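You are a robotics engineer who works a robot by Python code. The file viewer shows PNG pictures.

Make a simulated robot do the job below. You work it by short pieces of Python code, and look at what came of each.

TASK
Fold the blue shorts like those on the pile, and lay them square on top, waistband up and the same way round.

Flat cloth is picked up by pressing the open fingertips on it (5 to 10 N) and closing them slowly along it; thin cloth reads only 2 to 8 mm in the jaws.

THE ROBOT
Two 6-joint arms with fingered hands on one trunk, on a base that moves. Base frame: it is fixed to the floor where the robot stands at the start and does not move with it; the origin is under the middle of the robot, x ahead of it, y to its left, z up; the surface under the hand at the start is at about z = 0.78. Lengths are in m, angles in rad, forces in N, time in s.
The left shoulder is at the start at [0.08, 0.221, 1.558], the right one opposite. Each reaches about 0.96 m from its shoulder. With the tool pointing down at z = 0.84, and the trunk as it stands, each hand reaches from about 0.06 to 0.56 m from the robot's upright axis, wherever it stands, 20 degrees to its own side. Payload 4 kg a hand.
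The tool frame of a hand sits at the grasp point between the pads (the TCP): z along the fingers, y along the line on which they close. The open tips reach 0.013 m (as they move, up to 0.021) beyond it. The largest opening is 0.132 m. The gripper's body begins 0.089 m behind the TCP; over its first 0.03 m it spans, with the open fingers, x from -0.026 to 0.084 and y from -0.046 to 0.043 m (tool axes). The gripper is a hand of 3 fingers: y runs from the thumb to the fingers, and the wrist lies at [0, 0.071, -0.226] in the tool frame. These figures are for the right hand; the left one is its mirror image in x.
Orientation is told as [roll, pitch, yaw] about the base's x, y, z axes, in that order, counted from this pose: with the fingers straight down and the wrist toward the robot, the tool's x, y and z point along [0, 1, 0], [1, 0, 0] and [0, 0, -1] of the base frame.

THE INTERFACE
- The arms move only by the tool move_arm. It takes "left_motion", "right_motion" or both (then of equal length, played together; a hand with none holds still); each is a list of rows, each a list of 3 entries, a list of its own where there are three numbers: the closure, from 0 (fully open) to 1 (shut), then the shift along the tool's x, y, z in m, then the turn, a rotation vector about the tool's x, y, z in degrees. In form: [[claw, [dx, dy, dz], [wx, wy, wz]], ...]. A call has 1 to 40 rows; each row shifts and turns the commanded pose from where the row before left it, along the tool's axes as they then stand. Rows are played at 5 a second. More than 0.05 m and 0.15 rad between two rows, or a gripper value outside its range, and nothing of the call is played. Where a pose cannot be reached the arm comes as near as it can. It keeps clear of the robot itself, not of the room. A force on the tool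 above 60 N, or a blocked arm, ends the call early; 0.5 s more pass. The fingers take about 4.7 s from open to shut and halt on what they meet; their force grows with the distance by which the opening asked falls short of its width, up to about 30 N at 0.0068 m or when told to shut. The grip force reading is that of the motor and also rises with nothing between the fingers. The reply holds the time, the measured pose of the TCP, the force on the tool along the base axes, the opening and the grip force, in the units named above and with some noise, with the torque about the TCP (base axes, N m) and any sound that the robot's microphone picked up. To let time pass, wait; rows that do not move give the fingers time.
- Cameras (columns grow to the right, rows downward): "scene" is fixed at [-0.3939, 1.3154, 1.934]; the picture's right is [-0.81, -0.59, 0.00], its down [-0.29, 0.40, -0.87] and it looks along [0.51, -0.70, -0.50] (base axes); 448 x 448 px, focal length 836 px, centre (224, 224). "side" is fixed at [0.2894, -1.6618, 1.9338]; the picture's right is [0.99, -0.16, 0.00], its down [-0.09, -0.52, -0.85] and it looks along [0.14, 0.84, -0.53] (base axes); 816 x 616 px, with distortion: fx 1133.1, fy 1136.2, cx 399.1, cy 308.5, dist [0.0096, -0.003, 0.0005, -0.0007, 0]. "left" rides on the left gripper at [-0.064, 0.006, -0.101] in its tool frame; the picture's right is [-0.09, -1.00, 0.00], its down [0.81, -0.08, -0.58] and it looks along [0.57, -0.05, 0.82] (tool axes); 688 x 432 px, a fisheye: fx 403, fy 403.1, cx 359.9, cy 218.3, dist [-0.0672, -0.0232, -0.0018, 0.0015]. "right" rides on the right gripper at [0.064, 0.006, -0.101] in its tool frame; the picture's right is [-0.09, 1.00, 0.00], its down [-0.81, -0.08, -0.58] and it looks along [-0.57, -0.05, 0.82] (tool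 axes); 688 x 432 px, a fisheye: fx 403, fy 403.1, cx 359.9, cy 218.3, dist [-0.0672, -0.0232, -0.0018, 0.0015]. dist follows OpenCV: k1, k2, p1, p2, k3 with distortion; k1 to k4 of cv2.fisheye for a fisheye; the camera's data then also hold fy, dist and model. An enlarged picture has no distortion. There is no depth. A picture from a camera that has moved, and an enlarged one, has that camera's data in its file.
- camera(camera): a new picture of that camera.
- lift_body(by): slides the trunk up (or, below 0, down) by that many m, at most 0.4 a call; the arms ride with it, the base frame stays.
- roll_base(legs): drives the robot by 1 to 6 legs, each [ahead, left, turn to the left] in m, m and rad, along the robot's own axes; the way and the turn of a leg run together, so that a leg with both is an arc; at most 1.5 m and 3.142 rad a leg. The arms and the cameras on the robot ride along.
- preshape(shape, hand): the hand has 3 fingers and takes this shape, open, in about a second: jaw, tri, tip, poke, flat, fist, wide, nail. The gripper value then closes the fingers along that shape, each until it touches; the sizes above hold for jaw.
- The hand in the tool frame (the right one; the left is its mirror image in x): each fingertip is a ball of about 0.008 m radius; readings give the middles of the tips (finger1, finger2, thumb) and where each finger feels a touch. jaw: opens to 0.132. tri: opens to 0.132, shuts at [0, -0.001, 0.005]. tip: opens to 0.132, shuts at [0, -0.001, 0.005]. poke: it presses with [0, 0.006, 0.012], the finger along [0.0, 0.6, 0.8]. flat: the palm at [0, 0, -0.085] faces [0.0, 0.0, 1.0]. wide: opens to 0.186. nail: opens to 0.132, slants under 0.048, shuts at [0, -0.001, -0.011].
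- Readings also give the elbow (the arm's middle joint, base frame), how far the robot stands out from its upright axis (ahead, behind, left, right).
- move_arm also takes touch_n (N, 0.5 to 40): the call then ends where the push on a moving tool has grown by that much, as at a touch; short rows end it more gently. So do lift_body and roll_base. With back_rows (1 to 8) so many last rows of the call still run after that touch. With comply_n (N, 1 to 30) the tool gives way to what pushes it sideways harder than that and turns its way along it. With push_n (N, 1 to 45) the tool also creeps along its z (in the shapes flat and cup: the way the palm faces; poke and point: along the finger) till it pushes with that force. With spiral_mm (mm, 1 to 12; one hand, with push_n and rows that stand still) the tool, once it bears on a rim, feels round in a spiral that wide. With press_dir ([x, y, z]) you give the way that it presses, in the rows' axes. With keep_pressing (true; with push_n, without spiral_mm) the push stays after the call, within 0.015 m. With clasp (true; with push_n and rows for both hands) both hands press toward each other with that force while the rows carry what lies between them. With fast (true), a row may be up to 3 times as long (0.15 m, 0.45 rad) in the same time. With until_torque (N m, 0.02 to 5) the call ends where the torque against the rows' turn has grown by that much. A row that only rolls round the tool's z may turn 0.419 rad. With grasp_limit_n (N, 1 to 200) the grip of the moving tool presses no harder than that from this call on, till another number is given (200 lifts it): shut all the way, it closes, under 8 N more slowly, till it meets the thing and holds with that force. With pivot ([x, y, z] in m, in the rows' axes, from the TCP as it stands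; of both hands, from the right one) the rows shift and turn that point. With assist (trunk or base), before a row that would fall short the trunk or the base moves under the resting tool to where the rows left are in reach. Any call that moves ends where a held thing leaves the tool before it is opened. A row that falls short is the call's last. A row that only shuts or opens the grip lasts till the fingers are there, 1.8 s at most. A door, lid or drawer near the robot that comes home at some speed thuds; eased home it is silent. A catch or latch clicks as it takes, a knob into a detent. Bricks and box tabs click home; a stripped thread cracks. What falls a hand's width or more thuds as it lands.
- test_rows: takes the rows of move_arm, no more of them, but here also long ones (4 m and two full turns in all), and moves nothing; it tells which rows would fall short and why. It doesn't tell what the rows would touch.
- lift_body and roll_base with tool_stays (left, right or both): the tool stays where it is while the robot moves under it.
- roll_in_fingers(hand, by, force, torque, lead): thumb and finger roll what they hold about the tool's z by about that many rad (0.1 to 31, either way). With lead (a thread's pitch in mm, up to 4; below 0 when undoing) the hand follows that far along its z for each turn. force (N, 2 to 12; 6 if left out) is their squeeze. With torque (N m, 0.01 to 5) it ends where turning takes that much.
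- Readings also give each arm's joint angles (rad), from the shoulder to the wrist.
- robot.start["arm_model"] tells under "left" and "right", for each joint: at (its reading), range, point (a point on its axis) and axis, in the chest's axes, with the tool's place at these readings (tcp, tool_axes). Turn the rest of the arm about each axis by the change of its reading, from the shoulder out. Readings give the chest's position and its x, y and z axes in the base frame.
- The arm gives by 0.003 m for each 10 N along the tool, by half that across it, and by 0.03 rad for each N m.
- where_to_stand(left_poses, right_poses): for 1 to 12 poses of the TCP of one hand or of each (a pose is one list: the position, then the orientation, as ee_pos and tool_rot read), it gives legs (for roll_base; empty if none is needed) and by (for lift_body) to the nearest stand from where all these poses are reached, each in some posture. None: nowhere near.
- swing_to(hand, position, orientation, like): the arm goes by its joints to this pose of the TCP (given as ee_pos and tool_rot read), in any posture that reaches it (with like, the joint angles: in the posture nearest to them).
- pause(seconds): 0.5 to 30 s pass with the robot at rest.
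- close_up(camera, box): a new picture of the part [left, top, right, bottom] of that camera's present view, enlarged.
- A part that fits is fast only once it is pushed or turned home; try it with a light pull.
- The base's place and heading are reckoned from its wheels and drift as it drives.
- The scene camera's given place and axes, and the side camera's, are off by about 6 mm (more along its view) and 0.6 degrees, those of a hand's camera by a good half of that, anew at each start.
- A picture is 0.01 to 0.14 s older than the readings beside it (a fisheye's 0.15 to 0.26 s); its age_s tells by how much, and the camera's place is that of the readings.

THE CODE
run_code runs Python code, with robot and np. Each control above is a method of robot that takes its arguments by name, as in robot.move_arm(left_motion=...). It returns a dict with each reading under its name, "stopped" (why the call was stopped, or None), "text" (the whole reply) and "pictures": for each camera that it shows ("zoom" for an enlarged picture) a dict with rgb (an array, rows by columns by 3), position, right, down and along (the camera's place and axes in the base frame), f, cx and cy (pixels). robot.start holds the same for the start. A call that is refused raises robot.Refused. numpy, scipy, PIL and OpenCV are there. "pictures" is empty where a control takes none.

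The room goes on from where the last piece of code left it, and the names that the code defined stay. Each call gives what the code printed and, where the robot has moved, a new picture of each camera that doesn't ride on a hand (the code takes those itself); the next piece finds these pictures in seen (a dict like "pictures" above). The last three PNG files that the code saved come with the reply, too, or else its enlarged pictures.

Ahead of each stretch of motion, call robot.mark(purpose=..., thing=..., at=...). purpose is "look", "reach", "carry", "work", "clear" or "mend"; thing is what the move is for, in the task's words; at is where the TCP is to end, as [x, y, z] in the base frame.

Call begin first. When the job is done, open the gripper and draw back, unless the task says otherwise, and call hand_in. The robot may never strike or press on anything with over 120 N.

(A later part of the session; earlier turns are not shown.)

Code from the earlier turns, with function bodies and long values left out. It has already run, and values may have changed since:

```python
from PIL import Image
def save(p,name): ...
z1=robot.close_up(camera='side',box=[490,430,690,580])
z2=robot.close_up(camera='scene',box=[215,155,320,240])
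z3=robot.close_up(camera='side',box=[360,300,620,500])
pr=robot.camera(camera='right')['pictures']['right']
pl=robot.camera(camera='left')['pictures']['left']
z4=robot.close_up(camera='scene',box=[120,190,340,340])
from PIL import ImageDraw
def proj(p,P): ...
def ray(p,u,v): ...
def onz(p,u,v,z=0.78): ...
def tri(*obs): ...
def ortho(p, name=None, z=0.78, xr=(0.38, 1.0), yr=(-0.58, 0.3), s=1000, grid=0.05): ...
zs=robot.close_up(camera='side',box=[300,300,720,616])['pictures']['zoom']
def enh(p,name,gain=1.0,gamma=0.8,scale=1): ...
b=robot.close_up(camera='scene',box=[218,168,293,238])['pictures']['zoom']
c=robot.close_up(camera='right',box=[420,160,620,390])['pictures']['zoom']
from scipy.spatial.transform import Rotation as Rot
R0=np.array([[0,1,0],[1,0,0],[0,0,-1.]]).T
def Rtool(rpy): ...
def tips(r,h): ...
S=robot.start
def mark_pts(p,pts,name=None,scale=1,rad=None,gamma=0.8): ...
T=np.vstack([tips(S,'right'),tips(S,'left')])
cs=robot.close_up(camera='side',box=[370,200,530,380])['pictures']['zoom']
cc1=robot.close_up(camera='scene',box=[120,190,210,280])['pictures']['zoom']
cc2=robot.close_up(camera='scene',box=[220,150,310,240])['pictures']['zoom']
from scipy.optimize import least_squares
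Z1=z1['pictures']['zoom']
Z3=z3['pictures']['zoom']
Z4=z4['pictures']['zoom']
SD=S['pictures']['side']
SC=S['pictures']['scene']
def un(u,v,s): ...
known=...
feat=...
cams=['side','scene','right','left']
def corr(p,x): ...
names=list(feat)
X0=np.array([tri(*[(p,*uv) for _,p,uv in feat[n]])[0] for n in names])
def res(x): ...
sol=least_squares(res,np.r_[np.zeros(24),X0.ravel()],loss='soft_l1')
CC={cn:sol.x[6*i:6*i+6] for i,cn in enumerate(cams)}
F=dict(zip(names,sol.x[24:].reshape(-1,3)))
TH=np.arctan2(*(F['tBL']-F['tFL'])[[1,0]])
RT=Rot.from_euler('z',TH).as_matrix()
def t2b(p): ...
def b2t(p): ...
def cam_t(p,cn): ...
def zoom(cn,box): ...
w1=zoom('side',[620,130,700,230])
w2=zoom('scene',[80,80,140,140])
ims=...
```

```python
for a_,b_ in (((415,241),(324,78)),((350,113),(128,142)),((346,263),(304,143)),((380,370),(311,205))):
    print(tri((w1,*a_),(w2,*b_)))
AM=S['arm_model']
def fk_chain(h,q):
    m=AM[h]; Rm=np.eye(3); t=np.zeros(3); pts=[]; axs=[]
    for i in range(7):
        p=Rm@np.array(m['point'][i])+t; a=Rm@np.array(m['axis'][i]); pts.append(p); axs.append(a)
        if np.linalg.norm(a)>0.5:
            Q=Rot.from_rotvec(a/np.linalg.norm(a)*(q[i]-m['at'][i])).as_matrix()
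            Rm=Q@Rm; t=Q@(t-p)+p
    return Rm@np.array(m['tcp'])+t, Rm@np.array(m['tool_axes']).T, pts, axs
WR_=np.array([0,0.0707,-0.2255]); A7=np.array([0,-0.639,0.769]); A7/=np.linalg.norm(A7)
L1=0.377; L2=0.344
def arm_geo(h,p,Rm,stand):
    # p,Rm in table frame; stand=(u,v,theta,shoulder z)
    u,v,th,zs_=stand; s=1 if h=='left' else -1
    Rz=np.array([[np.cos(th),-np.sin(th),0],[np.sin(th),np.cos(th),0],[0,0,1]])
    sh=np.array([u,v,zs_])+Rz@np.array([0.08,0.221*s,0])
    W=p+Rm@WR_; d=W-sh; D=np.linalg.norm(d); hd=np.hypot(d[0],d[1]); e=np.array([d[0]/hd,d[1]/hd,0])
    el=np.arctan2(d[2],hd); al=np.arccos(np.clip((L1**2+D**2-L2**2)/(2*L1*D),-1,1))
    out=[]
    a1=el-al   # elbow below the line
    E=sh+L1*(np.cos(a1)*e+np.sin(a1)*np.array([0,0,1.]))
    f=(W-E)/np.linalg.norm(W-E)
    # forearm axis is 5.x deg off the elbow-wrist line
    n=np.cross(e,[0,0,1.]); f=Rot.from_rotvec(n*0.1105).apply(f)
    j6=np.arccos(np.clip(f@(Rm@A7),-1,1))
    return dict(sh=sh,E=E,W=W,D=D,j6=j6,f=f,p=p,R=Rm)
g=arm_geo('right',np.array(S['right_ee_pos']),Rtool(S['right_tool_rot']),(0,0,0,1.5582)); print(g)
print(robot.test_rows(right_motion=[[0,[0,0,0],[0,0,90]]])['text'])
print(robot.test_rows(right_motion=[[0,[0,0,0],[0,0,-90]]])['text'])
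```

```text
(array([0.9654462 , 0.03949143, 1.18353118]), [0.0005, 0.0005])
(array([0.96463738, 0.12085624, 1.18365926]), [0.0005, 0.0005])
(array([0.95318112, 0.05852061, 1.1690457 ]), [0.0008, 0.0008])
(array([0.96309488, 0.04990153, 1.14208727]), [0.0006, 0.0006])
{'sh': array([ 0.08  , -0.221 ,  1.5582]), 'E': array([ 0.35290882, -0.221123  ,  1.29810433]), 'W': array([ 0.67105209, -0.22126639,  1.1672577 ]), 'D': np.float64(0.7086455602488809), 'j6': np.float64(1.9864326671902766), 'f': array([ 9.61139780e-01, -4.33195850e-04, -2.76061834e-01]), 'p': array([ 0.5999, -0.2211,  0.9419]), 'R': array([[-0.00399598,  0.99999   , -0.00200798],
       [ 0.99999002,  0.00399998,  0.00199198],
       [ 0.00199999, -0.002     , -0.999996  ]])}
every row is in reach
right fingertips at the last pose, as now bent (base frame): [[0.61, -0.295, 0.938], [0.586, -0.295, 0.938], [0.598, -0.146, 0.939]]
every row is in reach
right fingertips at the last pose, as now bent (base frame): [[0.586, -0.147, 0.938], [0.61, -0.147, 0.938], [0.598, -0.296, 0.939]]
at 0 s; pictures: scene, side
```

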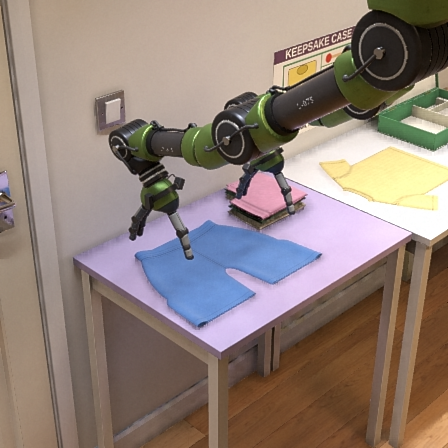

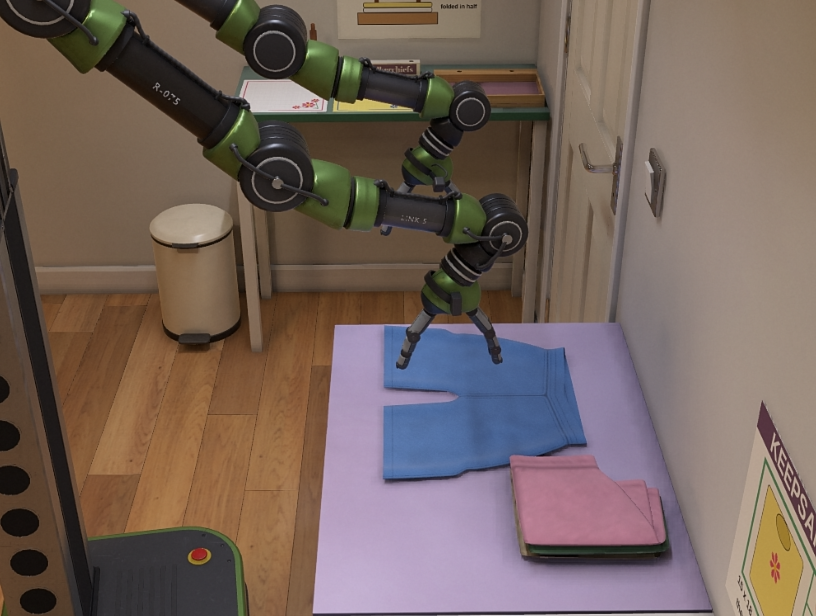

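```python
def Rt(yaw,tv=0,tu=0):
    # table frame; yaw deg; tv: lean wrist toward +v (deg); tu: lean wrist toward +u
    return Rot.from_rotvec([0,np.radians(tu),0]).as_matrix()@Rot.from_rotvec([-np.radians(tv),0,0]).as_matrix()@Rot.from_euler('z',yaw,degrees=True).as_matrix()@R0
def spheres(h,g):
    s=1 if h=='right' else -1; p,Rm,W,E,f,sh=g['p'],g['R'],g['W'],g['E'],g['f'],g['sh']
    palm=p+Rm@np.array([0,0,-0.125]); J5=W-0.2326*f
    L=[(sh+(E-sh)*t,0.06) for t in(0.4,0.6,0.8,1)]+[((E+J5)/2,0.055),(J5,0.05)]+[(J5+(W-J5)*t,0.042) for t in(0.2,0.4,0.6,0.8)]
    L+=[(W,0.058),((W+palm)/2,0.042),(palm,0.047),(p+Rm@np.array([0.066*s,0.006,-0.112]),0.022),(p+Rm@np.array([0.045*s,0.0,-0.14]),0.022),(p+Rm@np.array([0,0.025,-0.05]),0.026),(p+Rm@np.array([0,-0.025,-0.05]),0.02),(p,0.022)]
    return np.array([a for a,_ in L]),np.array([r for _,r in L])
def evalpose(pl_,Rl,pr_,Rr,stand):
    gl=arm_geo('left',np.array(pl_,float),Rl,stand); gr=arm_geo('right',np.array(pr_,float),Rr,stand)
    A,ra=spheres('left',gl); B,rb=spheres('right',gr)
    cl=(np.linalg.norm(A[:,None]-B[None],axis=2)-ra[:,None]-rb[None]).min()
    wall=0.972-max((A[:,0]+ra).max(),(B[:,0]+rb).max())
    tab=min((A[:10,2]-ra[:10]).min(),(B[:10,2]-rb[:10]).min())-0.78
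    return dict(Dl=gl['D'],Dr=gr['D'],j6l=gl['j6'],j6r=gr['j6'],cl=cl,wall=wall,tab=tab)
def margin(e): return min(0.705-e['Dl'],0.705-e['Dr'],(1.98-e['j6l'])*0.2,(1.98-e['j6r'])*0.2,e['cl'],e['wall'],e['tab']-0.03)
def base_clear(stand):
    u,v,th,_=stand; c,s=np.cos(th),np.sin(th); m=1
    for lu,lv in((0.43,0.19),(0.47,0.19),(0.43,0.23),(0.43,-0.455),(0.47,-0.455),(0.43,-0.495),(0.42,-0.52),(0.42,-0.57)):
        x=c*(lu-u)+s*(lv-v); y=-s*(lu-u)+c*(lv-v)
        q=np.array([abs(x)-0.18,abs(y)-0.18]); m=min(m,np.linalg.norm(np.maximum(q,0))+min(max(q),0)-0.08)
    return m
from scipy.optimize import minimize
import itertools,time
def S1(yl,yr,far):
    near=[(0.55,0.195,0.785),(0.55,0.10,0.93),(0.55,-0.008,0.96),(0.55,-0.13,0.92),(0.55,-0.21,0.80)]
    fa=[(0.825,0.11,0.785),(0.825,0.06,0.87),(0.825,-0.008,0.89),(0.825,-0.08,0.87),(0.825,-0.125,0.80)]
    tv=[0,0,0,-10,-20]
    return [((a if far=='right' else b_),Rt(yl,t),(b_ if far=='right' else a),Rt(yr,t)) for a,b_,t in zip(near,fa,tv)]
def best(poses,seeds):
    def f(x): return -min(min(margin(evalpose(*p,x)) for p in poses),base_clear(x)-0.02, 1.58-x[3])
    r=min((minimize(f,s,method='Nelder-Mead',options=dict(maxfev=250,initial_simplex=np.array(s)+np.vstack([np.zeros(4),np.diag([.06,.08,.2,.08])]))) for s in seeds),key=lambda r:r.fun)
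    return round(-r.fun,3),np.round(r.x,2)
t0=time.time()
for far in('right','left'):
    for yl,yr in itertools.product((90,-90),(90,-90)):
        print(far,yl,yr,best(S1(yl,yr,far),[(0.2,-0.15,0.2,1.3)] if far=='right' else [(0.15,0.1,-0.3,1.3)]))
print(time.time()-t0)
```

```text
right 90 90 (np.float64(-0.044), array([ 0.16, -0.05,  0.34,  1.29]))
right 90 -90 (np.float64(0.006), array([ 0.36, -0.16,  0.57,  1.55]))
right -90 90 (np.float64(-0.055), array([ 0.1 , -0.13,  0.66,  1.28]))
right -90 -90 (np.float64(-0.049), array([ 0.11, -0.14,  0.41,  1.38]))
left 90 90 (np.float64(-0.046), array([ 0.15,  0.07, -0.45,  1.44]))
left 90 -90 (np.float64(-0.018), array([ 0.15,  0.06, -0.65,  1.48]))
left -90 90 (np.float64(-0.051), array([ 0.17,  0.13, -0.8 ,  1.36]))
left -90 -90 (np.float64(-0.042), array([ 0.27, -0.13,  0.16,  1.27]))
2.178906202316284
at 0 s; pictures: none, as the robot has not moved
```

```python
from scipy.optimize import differential_evolution
def show(poses,st):
    for p in poses: print({k:round(float(v),3) for k,v in evalpose(*p,st).items()})
    print('base',round(base_clear(st),3))
def S1(yl,yr,far,x=(0,0,0,0)):
    near=[(0.55,0.195,0.785),(0.55,0.10,0.93),(0.55,-0.008,0.96),(0.55,-0.13,0.92),(0.55,-0.21,0.80)]
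    fa=[(0.825,0.11,0.785),(0.825,0.06,0.87),(0.825,-0.008,0.89),(0.825,-0.08,0.87),(0.825,-0.125,0.80)]
    w=[0,0.3,0.5,0.8,1]
    return [((a if far=='right' else b_),Rt(yl,t*x[0],t*x[1]),(b_ if far=='right' else a),Rt(yr,t*x[2],t*x[3])) for a,b_,t in zip(near,fa,w)]
def opt(fun,bounds,it=25):
    def f(x): return -min(min(margin(evalpose(*p,x[:4])) for p in fun(x[4:])),base_clear(x[:4])-0.02)
    r=differential_evolution(f,[(0.05,0.4),(-0.7,0.4),(-0.9,0.9),(1.2,1.58)]+bounds,maxiter=it,popsize=6,seed=1,polish=False,tol=1e-3)
    return round(-r.fun,3),np.round(r.x,2)
t0=time.time()
for far,yl,yr in(('right',90,-90),('left',90,-90),('right',-90,-90),('left',90,90)):
    m,x=opt(lambda y:S1(yl,yr,far,y),[(-25,10),(-20,20),(-25,10),(-20,20)],60); print(far,yl,yr,m,x); show(S1(yl,yr,far,x[4:]),x[:4])
print(time.time()-t0)
```

```text
right 90 -90 0.043 [  0.29  -0.13   0.81   1.53   9.39 -18.77 -21.42   9.38]
{'Dl': 0.661, 'Dr': 0.665, 'j6l': 1.568, 'j6r': 0.854, 'cl': 0.159, 'wall': 0.059, 'tab': 0.205}
{'Dl': 0.521, 'Dr': 0.585, 'j6l': 1.769, 'j6r': 1.168, 'cl': 0.173, 'wall': 0.054, 'tab': 0.268}
{'Dl': 0.483, 'Dr': 0.558, 'j6l': 1.581, 'j6r': 1.357, 'cl': 0.114, 'wall': 0.05, 'tab': 0.278}
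{'Dl': 0.52, 'Dr': 0.581, 'j6l': 1.17, 'j6r': 1.533, 'cl': 0.046, 'wall': 0.046, 'tab': 0.248}
{'Dl': 0.635, 'Dr': 0.652, 'j6l': 0.711, 'j6r': 1.555, 'cl': 0.101, 'wall': 0.043, 'tab': 0.179}
base 0.065
left 90 -90 0.002 [  0.36  -0.09  -0.05   1.54   9.71  12.52 -24.46  -0.46]
{'Dl': 0.651, 'Dr': 0.698, 'j6l': 1.375, 'j6r': 0.441, 'cl': -0.001, 'wall': 0.059, 'tab': 0.205}
{'Dl': 0.594, 'Dr': 0.52, 'j6l': 1.564, 'j6r': 0.87, 'cl': -0.002, 'wall': 0.052, 'tab': 0.274}
{'Dl': 0.589, 'Dr': 0.437, 'j6l': 1.521, 'j6r': 0.893, 'cl': 0.06, 'wall': 0.047, 'tab': 0.289}
{'Dl': 0.626, 'Dr': 0.45, 'j6l': 1.39, 'j6r': 1.166, 'cl': 0.181, 'wall': 0.041, 'tab': 0.266}
{'Dl': 0.695, 'Dr': 0.579, 'j6l': 1.164, 'j6r': 1.646, 'cl': 0.215, 'wall': 0.037, 'tab': 0.179}
base 0.023
right -90 -90 0.02 [  0.29  -0.18   0.66   1.5    9.67 -19.33 -23.73  14.  ]
{'Dl': 0.597, 'Dr': 0.687, 'j6l': 1.247, 'j6r': 0.798, 'cl': 0.161, 'wall': 0.059, 'tab': 0.199}
{'Dl': 0.461, 'Dr': 0.607, 'j6l': 1.661, 'j6r': 1.126, 'cl': 0.154, 'wall': 0.051, 'tab': 0.264}
{'Dl': 0.441, 'Dr': 0.573, 'j6l': 1.868, 'j6r': 1.29, 'cl': 0.107, 'wall': 0.046, 'tab': 0.262}
{'Dl': 0.495, 'Dr': 0.586, 'j6l': 1.864, 'j6r': 1.432, 'cl': 0.017, 'wall': 0.04, 'tab': 0.239}
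{'Dl': 0.613, 'Dr': 0.65, 'j6l': 1.585, 'j6r': 1.461, 'cl': 0.036, 'wall': 0.037, 'tab': 0.167}
base 0.043
left 90 90 -0.016 [  0.1    0.14  -0.43   1.42   9.81 -19.81 -21.9  -16.99]
{'Dl': 0.705, 'Dr': 0.719, 'j6l': 1.207, 'j6r': 1.607, 'cl': -0.013, 'wall': 0.059, 'tab': 0.202}
{'Dl': 0.652, 'Dr': 0.57, 'j6l': 1.329, 'j6r': 2.042, 'cl': -0.008, 'wall': 0.071, 'tab': 0.245}
{'Dl': 0.65, 'Dr': 0.504, 'j6l': 1.226, 'j6r': 1.984, 'cl': 0.086, 'wall': 0.079, 'tab': 0.226}
{'Dl': 0.673, 'Dr': 0.496, 'j6l': 0.986, 'j6r': 1.688, 'cl': 0.175, 'wall': 0.092, 'tab': 0.213}
{'Dl': 0.723, 'Dr': 0.578, 'j6l': 0.599, 'j6r': 1.235, 'cl': 0.204, 'wall': 0.1, 'tab': 0.187}
base 0.011
15.881164073944092
at 0 s; pictures: none, as the robot has not moved
```

```python
def S2pick(yl,yr,x):
    return [((0.65,-0.04,z),Rt(yl,x[0]),(0.65,-0.175,z),Rt(yr,x[1])) for z in(0.785,1.0)]
def S2place(yl,yr,x):
    return [((0.755,v,z),Rt(yl+90,x[0]*w,x[1]),(0.89,v,z),Rt(yr+90,x[2]*w,x[3])) for v,z,w in((-0.22,1.02,0.3),(-0.32,0.93,0.7),(-0.40,0.835,1))]
t0=time.time()
for yl,yr in itertools.product((0,180),(0,180)):
    m,x=opt(lambda y:S2pick(yl,yr,y),[(-3,8),(-8,3)],40); print('pick',yl,yr,m,x); show(S2pick(yl,yr,x[4:]),x[:4])
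    m,x=opt(lambda y:S2place(yl,yr,y),[(-40,5),(-35,10),(-40,5),(-25,10)],60); print('place',yl,yr,m,x); show(S2place(yl,yr,x[4:]),x[:4])
print(time.time()-t0)
```

```text
pick 0 0 -0.051 [ 0.38 -0.2  -0.88  1.57  5.31 -7.82]
{'Dl': 0.582, 'Dr': 0.752, 'j6l': 1.651, 'j6r': 1.467, 'cl': -0.023, 'wall': 0.193, 'tab': 0.211}
{'Dl': 0.379, 'Dr': 0.609, 'j6l': 2.185, 'j6r': 2.239, 'cl': -0.033, 'wall': 0.193, 'tab': 0.37}
base -0.032
place 0 0 0.013 [  0.4   -0.15  -0.07   1.58   4.53 -34.9  -39.63  -5.4 ]
{'Dl': 0.45, 'Dr': 0.549, 'j6l': 0.742, 'j6r': 1.879, 'cl': 0.012, 'wall': 0.046, 'tab': 0.356}
{'Dl': 0.573, 'Dr': 0.582, 'j6l': 0.501, 'j6r': 1.46, 'cl': 0.037, 'wall': 0.045, 'tab': 0.297}
{'Dl': 0.692, 'Dr': 0.674, 'j6l': 0.176, 'j6r': 1.072, 'cl': 0.067, 'wall': 0.044, 'tab': 0.217}
base 0.039
pick 0 180 -0.015 [ 0.22  0.4  -0.75  1.42  7.98 -6.84]
{'Dl': 0.722, 'Dr': 0.722, 'j6l': 1.402, 'j6r': 0.741, 'cl': 0.031, 'wall': 0.193, 'tab': 0.208}
{'Dl': 0.624, 'Dr': 0.625, 'j6l': 2.053, 'j6r': 1.423, 'cl': 0.031, 'wall': 0.193, 'tab': 0.305}
base 0.01
place 0 180 0.035 [  0.09  -0.31   0.1    1.23   4.49 -34.97 -12.19 -20.09]
{'Dl': 0.484, 'Dr': 0.659, 'j6l': 1.77, 'j6r': 1.529, 'cl': 0.035, 'wall': 0.036, 'tab': 0.109}
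{'Dl': 0.519, 'Dr': 0.641, 'j6l': 1.486, 'j6r': 1.537, 'cl': 0.039, 'wall': 0.036, 'tab': 0.082}
{'Dl': 0.576, 'Dr': 0.659, 'j6l': 1.179, 'j6r': 1.494, 'cl': 0.043, 'wall': 0.035, 'tab': 0.074}
base 0.062
pick 180 0 -0.023 [ 0.18 -0.7   0.79  1.27 -0.   -7.42]
{'Dl': 0.72, 'Dr': 0.727, 'j6l': 0.91, 'j6r': 1.591, 'cl': 0.015, 'wall': 0.193, 'tab': 0.197}
{'Dl': 0.673, 'Dr': 0.68, 'j6l': 1.459, 'j6r': 2.092, 'cl': 0.015, 'wall': 0.193, 'tab': 0.277}
base 0.001
place 180 0 -0.02 [  0.19  -0.27  -0.14   1.44 -12.77 -34.47 -14.97 -10.6 ]
{'Dl': 0.474, 'Dr': 0.721, 'j6l': 1.929, 'j6r': 1.608, 'cl': -0.026, 'wall': 0.058, 'tab': 0.234}
{'Dl': 0.597, 'Dr': 0.701, 'j6l': 1.951, 'j6r': 1.531, 'cl': -0.018, 'wall': 0.058, 'tab': 0.242}
{'Dl': 0.717, 'Dr': 0.722, 'j6l': 1.752, 'j6r': 1.098, 'cl': 0.035, 'wall': 0.057, 'tab': 0.201}
base 0.003
pick 180 180 0.076 [ 0.11 -0.17  0.3   1.41  7.99 -7.96]
{'Dl': 0.614, 'Dr': 0.54, 'j6l': 0.844, 'j6r': 0.932, 'cl': 0.076, 'wall': 0.275, 'tab': 0.17}
{'Dl': 0.5, 'Dr': 0.406, 'j6l': 1.447, 'j6r': 1.558, 'cl': 0.076, 'wall': 0.275, 'tab': 0.2}
base 0.111
place 180 180 0.033 [  0.11  -0.7    0.79   1.23  -1.48 -30.96 -38.22 -24.84]
{'Dl': 0.66, 'Dr': 0.668, 'j6l': 1.405, 'j6r': 1.176, 'cl': 0.052, 'wall': 0.046, 'tab': 0.236}
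{'Dl': 0.646, 'Dr': 0.605, 'j6l': 1.4, 'j6r': 1.161, 'cl': 0.058, 'wall': 0.041, 'tab': 0.122}
{'Dl': 0.663, 'Dr': 0.614, 'j6l': 1.323, 'j6r': 1.171, 'cl': 0.065, 'wall': 0.036, 'tab': 0.073}
base 0.051
15.200578451156616
at 0 s; pictures: none, as the robot has not moved
```

```python
def rowsfrom(p,Rm,seq):
    rows=[]
    for cl,q,Q in seq:
        rows.append([float(cl),[float(x) for x in Rm.T@(np.asarray(q)-p)],[float(x) for x in Rot.from_matrix(Rm.T@Q).as_rotvec(degrees=True)]])
        p,Rm=np.asarray(q,float),Q
    return rows
def pose(r,h): return np.array(r[h+'_ee_pos']),Rtool(r[h+'_tool_rot'])
def test(Lseq,Rseq,r=S):
    return robot.test_rows(left_motion=rowsfrom(*pose(r,'left'),Lseq),right_motion=rowsfrom(*pose(r,'right'),Rseq))['text']
for yl,yr in((180,-180),(0,-180)):
    Ls=[(0.7,(0.52,0.2,0.93),Rt(yl/2)),(0.7,(0.5,0.15,0.9),Rt(yl))]; Rs=[(0.7,(0.52,-0.2,0.93),Rt(yr/2)),(0.7,(0.5,-0.15,0.9),Rt(yr))]
    for sp in(0.2,0.18,0.16,0.15,0.14,0.13,0.12,0.11,0.10):
        Ls.append((0.7,(0.5,sp/2,0.9),Rt(yl))); Rs.append((0.7,(0.5,-sp/2,0.9),Rt(yr)))
    print(yl,yr,test(Ls,Rs)); print()
```

```text
180 -180 left hand would fall short: row 1, 2, 3, 4, 5, 6, 7, 8, 9, 10, 11 (row 1: joint 5 at its end (1 is at the shoulder); short by 0.134 m and 1.518 rad; another posture of the arm reaches the last pose; with assist the robot looks for a place from which the rows are in reach)
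right hand would fall short: row 1, 2, 3, 4, 5, 6, 7, 8, 9, 10, 11 (row 1: joint 5 at its end (1 is at the shoulder); short by 0.082 m and 1.518 rad; another posture of the arm reaches the last pose; with assist the robot looks for a place from which the rows are in reach)
left fingertips at the last pose, as now bent (base frame): [[0.424, 0.062, 0.896], [0.424, 0.038, 0.896], [0.573, 0.05, 0.898]]
right fingertips at the last pose, as now bent (base frame): [[0.424, -0.062, 0.896], [0.424, -0.038, 0.896], [0.573, -0.05, 0.897]]

0 -180 left hand would fall short: row 1, 2, 3, 4, 5, 6, 7, 8, 9, 10, 11 (row 1: joint 5 at its end (1 is at the shoulder); short by 0.132 m and 0.0 rad; no clear posture reaches the last pose from here; it does with the base 0.141 m ahead and 0.141 to the left; it does with the tool turned by [0.192, -0.192, 0.0] rad about the base axes; with assist the robot looks for a place from which the rows are in reach)
right hand would fall short: row 1, 2, 3, 4, 5, 6, 7, 8, 9, 10, 11 (row 1: joint 5 at its end (1 is at the shoulder); short by 0.082 m and 1.518 rad; another posture of the arm reaches the last pose; with assist the robot looks for a place from which the rows are in reach)
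left fingertips at the last pose, as now bent (base frame): [[0.572, 0.038, 0.897], [0.572, 0.062, 0.897], [0.423, 0.05, 0.897]]
right fingertips at the last pose, as now bent (base frame): [[0.424, -0.062, 0.896], [0.424, -0.038, 0.896], [0.573, -0.05, 0.897]]
at 0 s; pictures: scene, side
```

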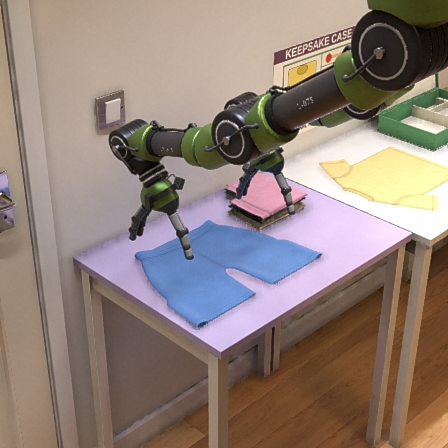

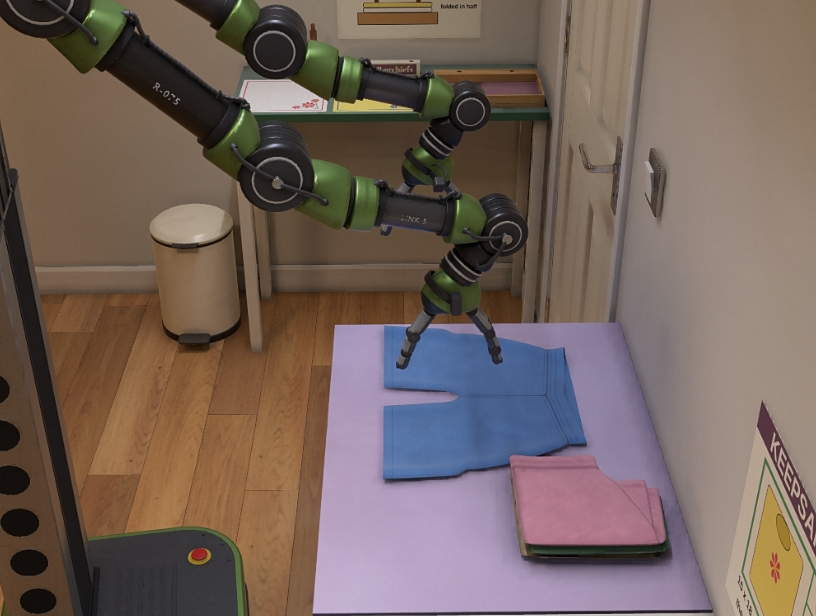

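```python
def rod(a,t):
    K=np.array([[0,-a[2],a[1]],[a[2],0,-a[0]],[-a[1],a[0],0]]); return np.eye(3)+np.sin(t)*K+(1-np.cos(t))*K@K
_M={h:dict(P=np.array(AM[h]['point']),A=np.array(AM[h]['axis']),at=np.array(AM[h]['at']),tcp=np.array(AM[h]['tcp']),T=np.array(AM[h]['tool_axes']).T,rng=np.array(AM[h]['range'])) for h in('left','right')}
ACT=[0,1,3,4,5,6]
def fk(h,q):
    m=_M[h]; Rm=np.eye(3); t=np.zeros(3); P=[];A=[]
    for i in ACT:
        p=Rm@m['P'][i]+t; a=Rm@m['A'][i]; a=a/np.linalg.norm(a); P.append(p); A.append(a)
        Q=rod(a,q[i]-m['at'][i]); Rm=Q@Rm; t=Q@(t-p)+p
    return Rm@m['tcp']+t,Rm@m['T'],np.array(P),np.array(A)
def ik(h,p,Rm,q0):
    q=np.array(q0,float)
    for _ in range(60):
        x,Q,P,A=fk(h,q); e=np.r_[p-x,Rot.from_matrix(Rm@Q.T).as_rotvec()*0.3]
        if np.linalg.norm(e)<1e-4: break
        J=np.vstack([np.cross(A,x-P).T,A.T*0.3]); dq=J.T@np.linalg.solve(J@J.T+1e-4*np.eye(6),e)
        dq*=min(1,0.3/np.abs(dq).max()); q[ACT]+=dq
    return q,np.linalg.norm(e)
def chest(stand):
    u,v,th,z=stand; Rz=rod([0,0,1],th); return np.array([u,v,z])+Rz@np.array([0.006,0,0]),Rz
def track(h,seq,stand,q0):
    c,Rz=chest(stand); q=np.array(q0,float); out=[]
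    for p,Rm in seq:
        q,e=ik(h,Rz.T@(np.asarray(p)-c),Rz.T@Rm,q); rg=_M[h]['rng']
        out.append((q.copy(),e,np.minimum(q-rg[:,0],rg[:,1]-q)[ACT].min()))
    return out
for yl,yr in((180,-180),(90,-90)):
    Ls=[(0.7,(0.6316,0.1412,0.9849),Rt(60)),(0.7,(0.6,0.15,0.95),Rt(yl*.5+45)),(0.7,(0.55,0.15,0.9),Rt(yl))]; Rs=[(0.7,(0.5999,-0.2211,0.9419),Rt(-60)),(0.7,(0.6,-0.2,0.93),Rt(yr*.5-45)),(0.7,(0.55,-0.15,0.9),Rt(yr))]
    for sp in(0.2,0.18,0.16,0.15,0.14,0.13,0.12,0.11,0.10,0.08):
        if yl==180: Ls.append((0.7,(0.55,sp/2,0.9),Rt(yl))); Rs.append((0.7,(0.55,-sp/2,0.9),Rt(yr)))
        else:
            if sp==0.2: Ls[2]=(0.7,(0.4,0.12,0.9),Rt(yl))
            Ls.append((0.7,(0.57-sp,0,0.9),Rt(yl))); Rs.append((0.7,(0.57,0,0.9),Rt(yr)))
    print(yl,yr,test(Ls,Rs)); print()
    for h,sq in(('left',Ls),('right',Rs)):
        for q,e,m in track(h,[s[1:] for s in sq[:4]],(0,0,0,1.558),S[h+'_joint angles']): print(h,np.round(q,2),round(e,4),round(m,2))
```

```text
180 -180 left hand would fall short: row 3, 4, 5, 6, 7, 8, 9, 10, 11, 12, 13 (row 3: joint 6 at its end (1 is at the shoulder); short by 0.02 m and 0.244 rad; another posture of the arm reaches the last pose; with assist the robot looks for a place from which the rows are in reach)
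right hand would fall short: row 3, 4, 5, 6, 7, 8, 9, 10, 11, 12, 13 (row 3: joint 6 at its end (1 is at the shoulder); short by 0.02 m and 0.209 rad; another posture of the arm reaches the last pose; with assist the robot looks for a place from which the rows are in reach)
left fingertips at the last pose, as now bent (base frame): [[0.474, 0.052, 0.896], [0.474, 0.028, 0.896], [0.623, 0.04, 0.898]]
right fingertips at the last pose, as now bent (base frame): [[0.474, -0.052, 0.896], [0.474, -0.028, 0.896], [0.623, -0.04, 0.897]]

left [-0.03  0.62  0.    0.87  0.62 -1.81  1.13] 0.0 0.19
left [-0.04  0.24  0.    1.36  0.51 -1.1   2.28] 0.0 0.72
left [-0.18  0.07  0.    1.42 -0.16 -0.82  3.39] 0.0 -0.38
left [-0.3   0.11  0.    1.38 -0.25 -0.83  3.54] 0.0 -0.54
right [ 0.11  0.54  0.    0.87  0.57 -1.83  0.97] 0.0 0.17
right [ 0.06  0.25  0.    1.29  0.57 -1.1   2.14] 0.0 0.86
right [-0.18  0.07  0.    1.42 -0.15 -0.82  3.38] 0.0 -0.38
right [-0.29  0.11  0.    1.38 -0.25 -0.83  3.54] 0.0 -0.54
90 -90 every row is in reach
left fingertips at the last pose, as now bent (base frame): [[0.5, 0.074, 0.896], [0.476, 0.074, 0.896], [0.488, -0.075, 0.897]]
right fingertips at the last pose, as now bent (base frame): [[0.58, -0.074, 0.896], [0.556, -0.074, 0.896], [0.568, 0.075, 0.897]]

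left [-0.03  0.62  0.    0.87  0.62 -1.81  1.13] 0.0 0.19
left [-0.    0.39  0.    1.14  0.7  -1.54  1.55] 0.0 0.47
left [-0.09 -0.15  0.    1.67  0.7  -1.47  1.61] 0.0 0.54
left [-0.48 -0.14  0.    1.65  0.65 -1.23  1.92] 0.0 0.78
right [ 0.11  0.54  0.    0.87  0.57 -1.83  0.97] 0.0 0.17
right [ 0.1   0.41  0.    1.04  0.69 -1.55  1.43] 0.0 0.46
right [ 0.    0.26  0.    1.18  0.7  -1.47  1.49] 0.0 0.53
right [-0.3   0.41  0.    0.96  0.71 -1.23  1.67] 0.0 0.78
at 0 s; pictures: scene, side
```

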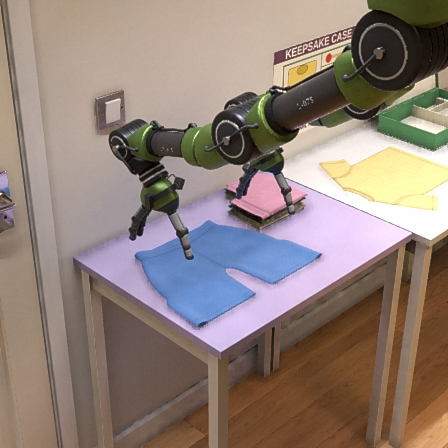

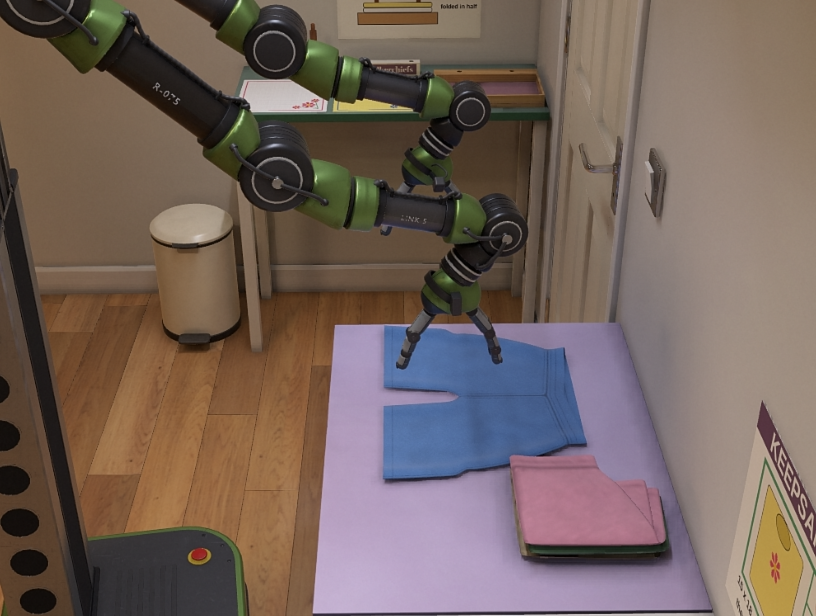

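```python
def cr(a,b): return np.array([a[1]*b[2]-a[2]*b[1],a[2]*b[0]-a[0]*b[2],a[0]*b[1]-a[1]*b[0]])
def Rt(yaw,tv=0,tu=0):
    return rod([0,1,0],np.radians(tu))@rod([1,0,0],-np.radians(tv))@rod([0,0,1],np.radians(yaw))@R0
def arm_geo(h,p,Rm,stand):
    u,v,th,zs_=stand; s=1 if h=='left' else -1; c_,s_=np.cos(th),np.sin(th)
    sh=np.array([u+c_*0.08-s_*0.221*s,v+s_*0.08+c_*0.221*s,zs_])
    W=p+Rm@WR_; d=W-sh; D=np.sqrt(d@d); hd=np.hypot(d[0],d[1]); e=np.array([d[0]/hd,d[1]/hd,0]); Z=np.array([0,0,1.])
    el=np.arctan2(d[2],hd); al=np.arccos(min(1,max(-1,(L1**2+D**2-L2**2)/(2*L1*D)))); a1=el-al
    E=sh+L1*(np.cos(a1)*e+np.sin(a1)*Z); w=W-E; a2=np.arctan2(w[2],w@e)+0.1105
    f=np.cos(a2)*e+np.sin(a2)*Z; a=Rm@A7; lft=np.array([-e[1],e[0],0])
    j6=np.arccos(min(1,max(-1,f@a))); b_=cr(f,a); b_/=np.sqrt(b_@b_)+1e-9; x=Rm[:,0]
    j7=np.arctan2(cr(b_,x)@a,b_@x); j5=np.arctan2(cr(lft,b_)@f,lft@b_)
    j1=(np.arctan2(e[1],e[0])-th+np.pi)%(2*np.pi)-np.pi
    return dict(sh=sh,E=E,W=W,D=D,j6=j6,j5=j5,j7=j7,j1=j1,j2=a1+1.466,f=f,p=p,R=Rm)
def spheres(h,g):
    s=1 if h=='right' else -1; p,Rm,W,E,f,sh=g['p'],g['R'],g['W'],g['E'],g['f'],g['sh']
    J5=W-0.2326*f
    A=[sh+(E-sh)*t for t in(0.4,0.6,0.8,1)]+[(E+J5)/2,J5]+[J5+(W-J5)*t for t in(0.2,0.4,0.6,0.8)]+[W]
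    H=np.array([[0,0.035,-0.18],[0,0,-0.125],[0.064*s,0.006,-0.105],[0.076*s,0.006,-0.125],[0.045*s,0,-0.145],[0,0.025,-0.05],[0,-0.025,-0.05],[0,0,0]])
    return np.vstack([A,p+H@Rm.T]),np.array([.06]*4+[.055,.05]+[.042]*4+[.058,.04,.046,.016,.016,.018,.026,.02,.022])
def evalpose(pl_,Rl,pr_,Rr,stand):
    gl=arm_geo('left',np.array(pl_,float),Rl,stand); gr=arm_geo('right',np.array(pr_,float),Rr,stand)
    A,ra=spheres('left',gl); B,rb=spheres('right',gr)
    cl=(np.linalg.norm(A[:,None]-B[None],axis=2)-ra[:,None]-rb[None]).min()
    wall=0.972-max((A[:,0]+ra).max(),(B[:,0]+rb).max())
    tab=min((A[:10,2]-ra[:10]).min(),(B[:10,2]-rb[:10]).min())-0.78
    return dict(Dl=gl['D'],Dr=gr['D'],j6l=gl['j6'],j6r=gr['j6'],j7l=gl['j7'],j7r=gr['j7'],j5l=gl['j5'],j5r=gr['j5'],j1l=gl['j1'],j1r=gr['j1'],j2l=gl['j2'],j2r=gr['j2'],cl=cl,wall=wall,tab=tab)
def margins(poses,st,sg=(1,1)):
    m=1; prev=None
    for p in poses:
        e=evalpose(*p,st)
        j7=np.array([e['j7l'],e['j7r']])
        if prev is not None: j7=prev+(j7-prev+np.pi)%(2*np.pi)-np.pi
        prev=j7
        m=min(m,0.712-e['Dl'],0.712-e['Dr'],(2.0-e['j6l'])*0.2,(2.0-e['j6r'])*0.2,(min(e['j6l'],e['j6r'])-0.2)*0.2,e['cl'],e['wall'],e['tab']-0.03,(3.0-abs(j7).max())*0.2,(2.86-max(abs(e['j5l']),abs(e['j5r'])))*0.2,(1.5-max(abs(e['j1l']),abs(e['j1r'])))*0.2,(min(e['j2l'],e['j2r'])+0.7)*0.2)
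    return min(m,base_clear(st)-0.015)
def show(poses,st):
    for p in poses: print(' '.join('%s %.3f'%(k,v) if k in('Dl','Dr','cl','wall','tab') else '%s %.2f'%(k,v) for k,v in evalpose(*p,st).items()))
    print('base',round(base_clear(st),3))
def opt(fun,bounds,it=25,sb=[(0.05,0.42),(-0.7,0.4),(-0.9,0.9),(1.2,1.58)],seed=1):
    r=differential_evolution(lambda x:-margins(fun(x[4:]),x[:4]),sb+bounds,maxiter=it,popsize=6,seed=seed,polish=False,tol=1e-3)
    return round(-r.fun,3),np.round(r.x,2)
def S2all(yl,yr,y):
    dyl,dyr,ll,lr,tvl,tul,tvr,tur=y; out=[]
    for w,c,z in((0,(0.65,-0.1075),0.785),(0.15,(0.66,-0.11),0.90),(0.5,(0.72,-0.14),1.01),(1,(0.818,-0.22),1.02),(1,(0.818,-0.40),0.835)):
        a=w*np.pi/2; d=0.0675*np.array([-np.sin(a),np.cos(a)]); k=1 if z<0.9 and w==1 else 0.5*w
        Rl=rod([1,0,0],-np.radians(tvl*k))@rod([0,0,1],a)@Rt(yl+dyl*(1-w),ll*(1-w)-tul*w)
        Rr=rod([1,0,0],-np.radians(tvr*k))@rod([0,0,1],a)@Rt(yr+dyr*(1-w),lr*(1-w)-tur*w)
        out.append(((*(c+d),z),Rl,(*(c-d),z),Rr))
    return out
t0=time.time()
for yl,yr in((0,180),(180,180),(180,0),(0,0)):
    m,x=opt(lambda y:S2all(yl,yr,y),[(-20,20),(-20,20),(-8,10),(-10,8),(-35,5),(-30,10),(-35,5),(-20,10)],70); print(yl,yr,m,x); show(S2all(yl,yr,x[4:]),x[:4])
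print(time.time()-t0)
```

```text
0 180 0.012 [  0.32  -0.08  -0.26   1.54  16.58  19.82  -1.11  -9.58   4.79 -21.3
   0.74 -18.68]
Dl 0.607 Dr 0.594 j6l 1.75 j6r 0.46 j7l -0.73 j7r 2.92 j5l -0.45 j5r 0.33 j1l -0.22 j1r 0.57 j2l -0.13 j2r -0.23 cl 0.025 wall 0.196 tab 0.199
Dl 0.499 Dr 0.509 j6l 1.94 j6r 0.88 j7l -1.00 j7r 2.82 j5l -0.61 j5r 0.29 j1l -0.17 j1r 0.55 j2l -0.28 j2r -0.24 cl 0.022 wall 0.209 tab 0.297
Dl 0.406 Dr 0.489 j6l 1.75 j6r 1.33 j7l -1.51 j7r 2.39 j5l -0.77 j5r 0.40 j1l -0.20 j1r 0.48 j2l -0.32 j2r 0.02 cl 0.017 wall 0.137 tab 0.326
Dl 0.456 Dr 0.564 j6l 1.09 j6r 1.48 j7l -2.29 j7r 1.56 j5l -0.25 j5r 0.67 j1l -0.61 j1r 0.31 j2l -0.12 j2r 0.25 cl 0.012 wall 0.039 tab 0.323
Dl 0.691 Dr 0.698 j6l 0.33 j6r 1.24 j7l -2.39 j7r 0.83 j5l -0.20 j5r 0.80 j1l -0.84 j1r -0.05 j2l 0.38 j2r 0.45 cl 0.013 wall 0.039 tab 0.235
base 0.029
180 180 -0.031 [  0.16  -0.12  -0.21   1.35 -14.86  19.41  -4.01  -8.54   4.85 -29.43
  -9.95 -12.54]
Dl 0.466 Dr 0.536 j6l 1.13 j6r 1.02 j7l 3.03 j7r 3.12 j5l 0.14 j5r 0.16 j1l -0.17 j1r 0.51 j2l -0.16 j2r 0.07 cl 0.053 wall 0.276 tab 0.130
Dl 0.385 Dr 0.499 j6l 1.48 j6r 1.37 j7l 2.79 j7r 2.96 j5l 0.24 j5r 0.25 j1l -0.18 j1r 0.48 j2l -0.10 j2r 0.23 cl 0.059 wall 0.245 tab 0.133
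Dl 0.366 Dr 0.552 j6l 1.89 j6r 1.63 j7l 2.23 j7r 2.55 j5l 0.60 j5r 0.47 j1l -0.32 j1r 0.40 j2l 0.16 j2r 0.59 cl 0.072 wall 0.133 tab 0.147
Dl 0.524 Dr 0.656 j6l 2.17 j6r 1.63 j7l 1.20 j7r 1.74 j5l 1.00 j5r 0.76 j1l -0.58 j1r 0.28 j2l 0.50 j2r 0.88 cl -0.028 wall 0.023 tab 0.200
Dl 0.713 Dr 0.732 j6l 1.70 j6r 1.38 j7l 0.36 j7r 1.02 j5l 0.70 j5r 0.91 j1l -0.77 j1r -0.03 j2l 0.87 j2r 1.03 cl -0.031 wall 0.023 tab 0.224
base 0.099
180 0 -0.016 [  0.2   -0.27  -0.31   1.43  17.46 -16.61   6.2   -2.12 -22.84 -26.49
  -8.4  -17.29]
Dl 0.484 Dr 0.726 j6l 0.86 j6r 1.57 j7l 3.00 j7r 0.67 j5l -0.02 j5r 0.52 j1l 0.51 j1r 0.84 j2l -0.36 j2r 0.85 cl 0.025 wall 0.196 tab 0.192
Dl 0.383 Dr 0.699 j6l 1.18 j6r 2.07 j7l 2.74 j7r 0.65 j5l 0.12 j5r 0.39 j1l 0.46 j1r 0.86 j2l -0.39 j2r 0.78 cl 0.021 wall 0.168 tab 0.228
Dl 0.318 Dr 0.727 j6l 1.63 j6r 2.06 j7l 2.16 j7r -0.07 j5l 0.55 j5r -0.14 j1l 0.14 j1r 0.87 j2l -0.25 j2r 1.20 cl 0.016 wall 0.111 tab 0.217
Dl 0.453 Dr 0.723 j6l 2.05 j6r 1.53 j7l 1.38 j7r -0.88 j5l 1.15 j5r -0.67 j1l -0.37 j1r 0.82 j2l 0.11 j2r 1.20 cl -0.013 wall 0.065 tab 0.221
Dl 0.704 Dr 0.728 j6l 1.95 j6r 1.12 j7l 0.53 j7r -0.92 j5l 0.96 j5r -0.67 j1l -0.67 j1r 0.54 j2l 0.59 j2r 0.93 cl 0.026 wall 0.065 tab 0.187
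base 0.015
0 0 -0.024 [  0.26  -0.16  -0.22   1.57  11.1   19.62   5.37  -9.43  -0.66 -25.76
 -24.81 -19.91]
Dl 0.655 Dr 0.732 j6l 1.77 j6r 1.45 j7l -0.25 j7r -0.03 j5l -0.28 j5r 0.19 j1l 0.09 j1r 0.67 j2l 0.02 j2r 0.60 cl 0.014 wall 0.195 tab 0.207
Dl 0.549 Dr 0.672 j6l 2.05 j6r 2.01 j7l -0.51 j7r -0.10 j5l -0.46 j5r 0.05 j1l 0.15 j1r 0.68 j2l -0.16 j2r 0.39 cl 0.009 wall 0.172 tab 0.304
Dl 0.450 Dr 0.654 j6l 1.90 j6r 2.13 j7l -1.11 j7r -0.59 j5l -0.77 j5r -0.35 j1l 0.10 j1r 0.69 j2l -0.24 j2r 0.52 cl 0.006 wall 0.120 tab 0.351
Dl 0.476 Dr 0.644 j6l 1.06 j6r 1.55 j7l -1.96 j7r -1.06 j5l -0.38 j5r -0.56 j1l -0.40 j1r 0.58 j2l -0.15 j2r 0.49 cl -0.003 wall 0.065 tab 0.348
Dl 0.700 Dr 0.730 j6l 0.30 j6r 0.66 j7l -2.07 j7r -1.13 j5l -0.34 j5r -0.44 j1l -0.73 j1r 0.16 j2l 0.37 j2r 0.69 cl 0.019 wall 0.065 tab 0.239
base 0.007
35.961331844329834
at 0 s; pictures: none, as the robot has not moved
```

```python
pL,RL=pose(S,'left')
Rs=[(0.7,(0.5999,-0.2211,0.9419),Rt(90)),(0.7,(0.6316,-0.15,0.9849),Rt(150)),(0.7,(0.6316,-0.10,0.9849),Rt(180))]
sps=(0.2,0.18,0.17,0.16,0.15,0.14,0.13,0.12,0.11,0.10)
for sp in sps: Rs.append((0.7,pL-[0,sp,0],Rt(180)))
print(robot.test_rows(right_motion=rowsfrom(*pose(S,'right'),Rs))['text'])
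print([(i+4,sp,round(evalpose(pL,RL,pL-[0,sp,0],Rt(180),(0,0,0,1.558))['cl'],3)) for i,sp in enumerate(sps)])
def S1(y,far='left'):
    near=[(0.55,0.195,0.785),(0.55,0.13,0.91),(0.55,-0.008,0.96),(0.55,-0.13,0.92),(0.55,-0.21,0.80)]
    fa=[(0.825,0.11,0.785),(0.825,0.07,0.86),(0.825,-0.008,0.89),(0.825,-0.08,0.87),(0.825,-0.125,0.80)]
    return [((a if far=='right' else b_),Rt(90,t*y[0],t*y[1]+(1-t)*y[4]),(b_ if far=='right' else a),Rt(-90,t*y[2],t*y[3]+(1-t)*y[5])) for a,b_,t in zip(near,fa,[0,0.3,0.5,0.8,1])]
b1=[(-25,5),(-15,15),(-25,5),(-15,15),(-5,5),(-5,5)]
t0=time.time()
for far in('left','right'):
    m,x=opt(lambda y:S1(y,far),b1,70); print(far,m,x); show(S1(x[4:],far),x[:4])
b2=[(-20,20),(-20,20),(-8,10),(-10,8),(-35,5),(-25,10),(-35,5),(-15,10)]
m,x=opt(lambda y:S2all(0,180,y)[:3],b2,70); print('pick',m,x); show(S2all(0,180,x[4:])[:3],x[:4])
m,x=opt(lambda y:S2all(0,180,y)[2:],b2,70); print('place',m,x); show(S2all(0,180,x[4:])[2:],x[:4])
print(time.time()-t0)
```

```text
every row is in reach
right fingertips at the last pose, as now bent (base frame): [[0.556, 0.029, 0.981], [0.556, 0.053, 0.981], [0.705, 0.041, 0.982]]
[(4, 0.2, np.float64(0.062)), (5, 0.18, np.float64(0.042)), (6, 0.17, np.float64(0.032)), (7, 0.16, np.float64(0.022)), (8, 0.15, np.float64(0.012)), (9, 0.14, np.float64(0.002)), (10, 0.13, np.float64(-0.008)), (11, 0.12, np.float64(-0.018)), (12, 0.11, np.float64(-0.027)), (13, 0.1, np.float64(-0.037))]
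left 0.01 [  0.06   0.21  -0.74   1.34   2.86 -14.1  -10.34 -14.54  -2.48  -4.16]
Dl 0.654 Dr 0.666 j6l 1.41 j6r 1.37 j7l -1.76 j7r 1.71 j5l -0.67 j5r 0.67 j1l 0.49 j1r 0.97 j2l 0.52 j2r 0.57 cl 0.011 wall 0.060 tab 0.171
Dl 0.618 Dr 0.593 j6l 1.49 j6r 1.70 j7l -1.91 j7r 1.82 j5l -0.64 j5r 0.74 j1l 0.42 j1r 0.84 j2l 0.52 j2r 0.53 cl 0.008 wall 0.068 tab 0.195
Dl 0.625 Dr 0.576 j6l 1.41 j6r 1.92 j7l -2.00 j7r 1.71 j5l -0.59 j5r 0.86 j1l 0.29 j1r 0.57 j2l 0.59 j2r 0.56 cl 0.094 wall 0.074 tab 0.204
Dl 0.654 Dr 0.617 j6l 1.21 j6r 1.94 j7l -2.00 j7r 1.41 j5l -0.55 j5r 0.92 j1l 0.18 j1r 0.34 j2l 0.66 j2r 0.60 cl 0.164 wall 0.082 tab 0.213
Dl 0.700 Dr 0.700 j6l 0.90 j6r 1.74 j7l -1.85 j7r 0.93 j5l -0.60 j5r 0.85 j1l 0.12 j1r 0.20 j2l 0.75 j2r 0.73 cl 0.173 wall 0.088 tab 0.187
base 0.036
right 0.042 [  0.29  -0.14   0.72   1.53   4.95  -6.15 -20.1    5.51  -4.68  -4.37]
Dl 0.642 Dr 0.673 j6l 1.56 j6r 0.75 j7l -0.91 j7r 1.89 j5l -0.63 j5r 0.68 j1l -0.20 j1r 0.03 j2l 0.07 j2r 0.24 cl 0.158 wall 0.065 tab 0.203
Dl 0.529 Dr 0.602 j6l 1.79 j6r 1.03 j7l -1.26 j7r 1.92 j5l -0.71 j5r 0.73 j1l -0.35 j1r -0.10 j2l -0.09 j2r 0.06 cl 0.168 wall 0.058 tab 0.261
Dl 0.476 Dr 0.560 j6l 1.63 j6r 1.25 j7l -1.65 j7r 1.80 j5l -0.74 j5r 0.84 j1l -0.74 j1r -0.33 j2l -0.15 j2r -0.06 cl 0.122 wall 0.054 tab 0.280
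Dl 0.522 Dr 0.577 j6l 1.30 j6r 1.42 j7l -1.82 j7r 1.57 j5l -0.70 j5r 0.99 j1l -1.08 j1r -0.59 j2l -0.10 j2r -0.08 cl 0.050 wall 0.048 tab 0.251
Dl 0.637 Dr 0.645 j6l 0.89 j6r 1.45 j7l -1.67 j7r 1.28 j5l -0.80 j5r 1.05 j1l -1.27 j1r -0.76 j2l 0.07 j2r 0.02 cl 0.067 wall 0.044 tab 0.183
base 0.063
pick 0.028 [  0.14   0.34  -0.44   1.25  19.72  -4.39   8.69  -6.44   0.87 -17.84
  -0.76 -11.64]
Dl 0.683 Dr 0.601 j6l 1.77 j6r 1.32 j7l -1.27 j7r 2.69 j5l -0.76 j5r 0.40 j1l -0.43 j1r -0.14 j2l 0.79 j2r 0.50 cl 0.042 wall 0.197 tab 0.100
Dl 0.629 Dr 0.593 j6l 1.86 j6r 1.59 j7l -1.65 j7r 2.57 j5l -0.80 j5r 0.48 j1l -0.45 j1r -0.12 j2l 0.77 j2r 0.68 cl 0.038 wall 0.218 tab 0.143
Dl 0.625 Dr 0.679 j6l 1.68 j6r 1.70 j7l -2.05 j7r 2.06 j5l -0.63 j5r 0.65 j1l -0.50 j1r -0.08 j2l 0.93 j2r 1.12 cl 0.028 wall 0.145 tab 0.218
base 0.049
place 0.029 [  0.4   -0.14  -0.06   1.53  11.93  -6.05   4.57  -8.76  -0.69 -23.52
 -27.95 -15.  ]
Dl 0.363 Dr 0.401 j6l 1.77 j6r 1.14 j7l -1.36 j7r 2.85 j5l -0.77 j5r 0.25 j1l -0.33 j1r 0.50 j2l -0.49 j2r -0.30 cl 0.038 wall 0.147 tab 0.320
Dl 0.413 Dr 0.480 j6l 1.12 j6r 1.49 j7l -2.34 j7r 1.67 j5l -0.15 j5r 0.91 j1l -0.87 j1r 0.13 j2l -0.25 j2r -0.04 cl 0.031 wall 0.029 tab 0.314
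Dl 0.657 Dr 0.676 j6l 0.52 j6r 1.66 j7l -2.66 j7r 0.82 j5l 0.09 j5r 1.12 j1l -1.12 j1r -0.44 j2l 0.23 j2r 0.21 cl 0.033 wall 0.029 tab 0.192
base 0.05
24.803709506988525
at 0 s; pictures: scene, side
```

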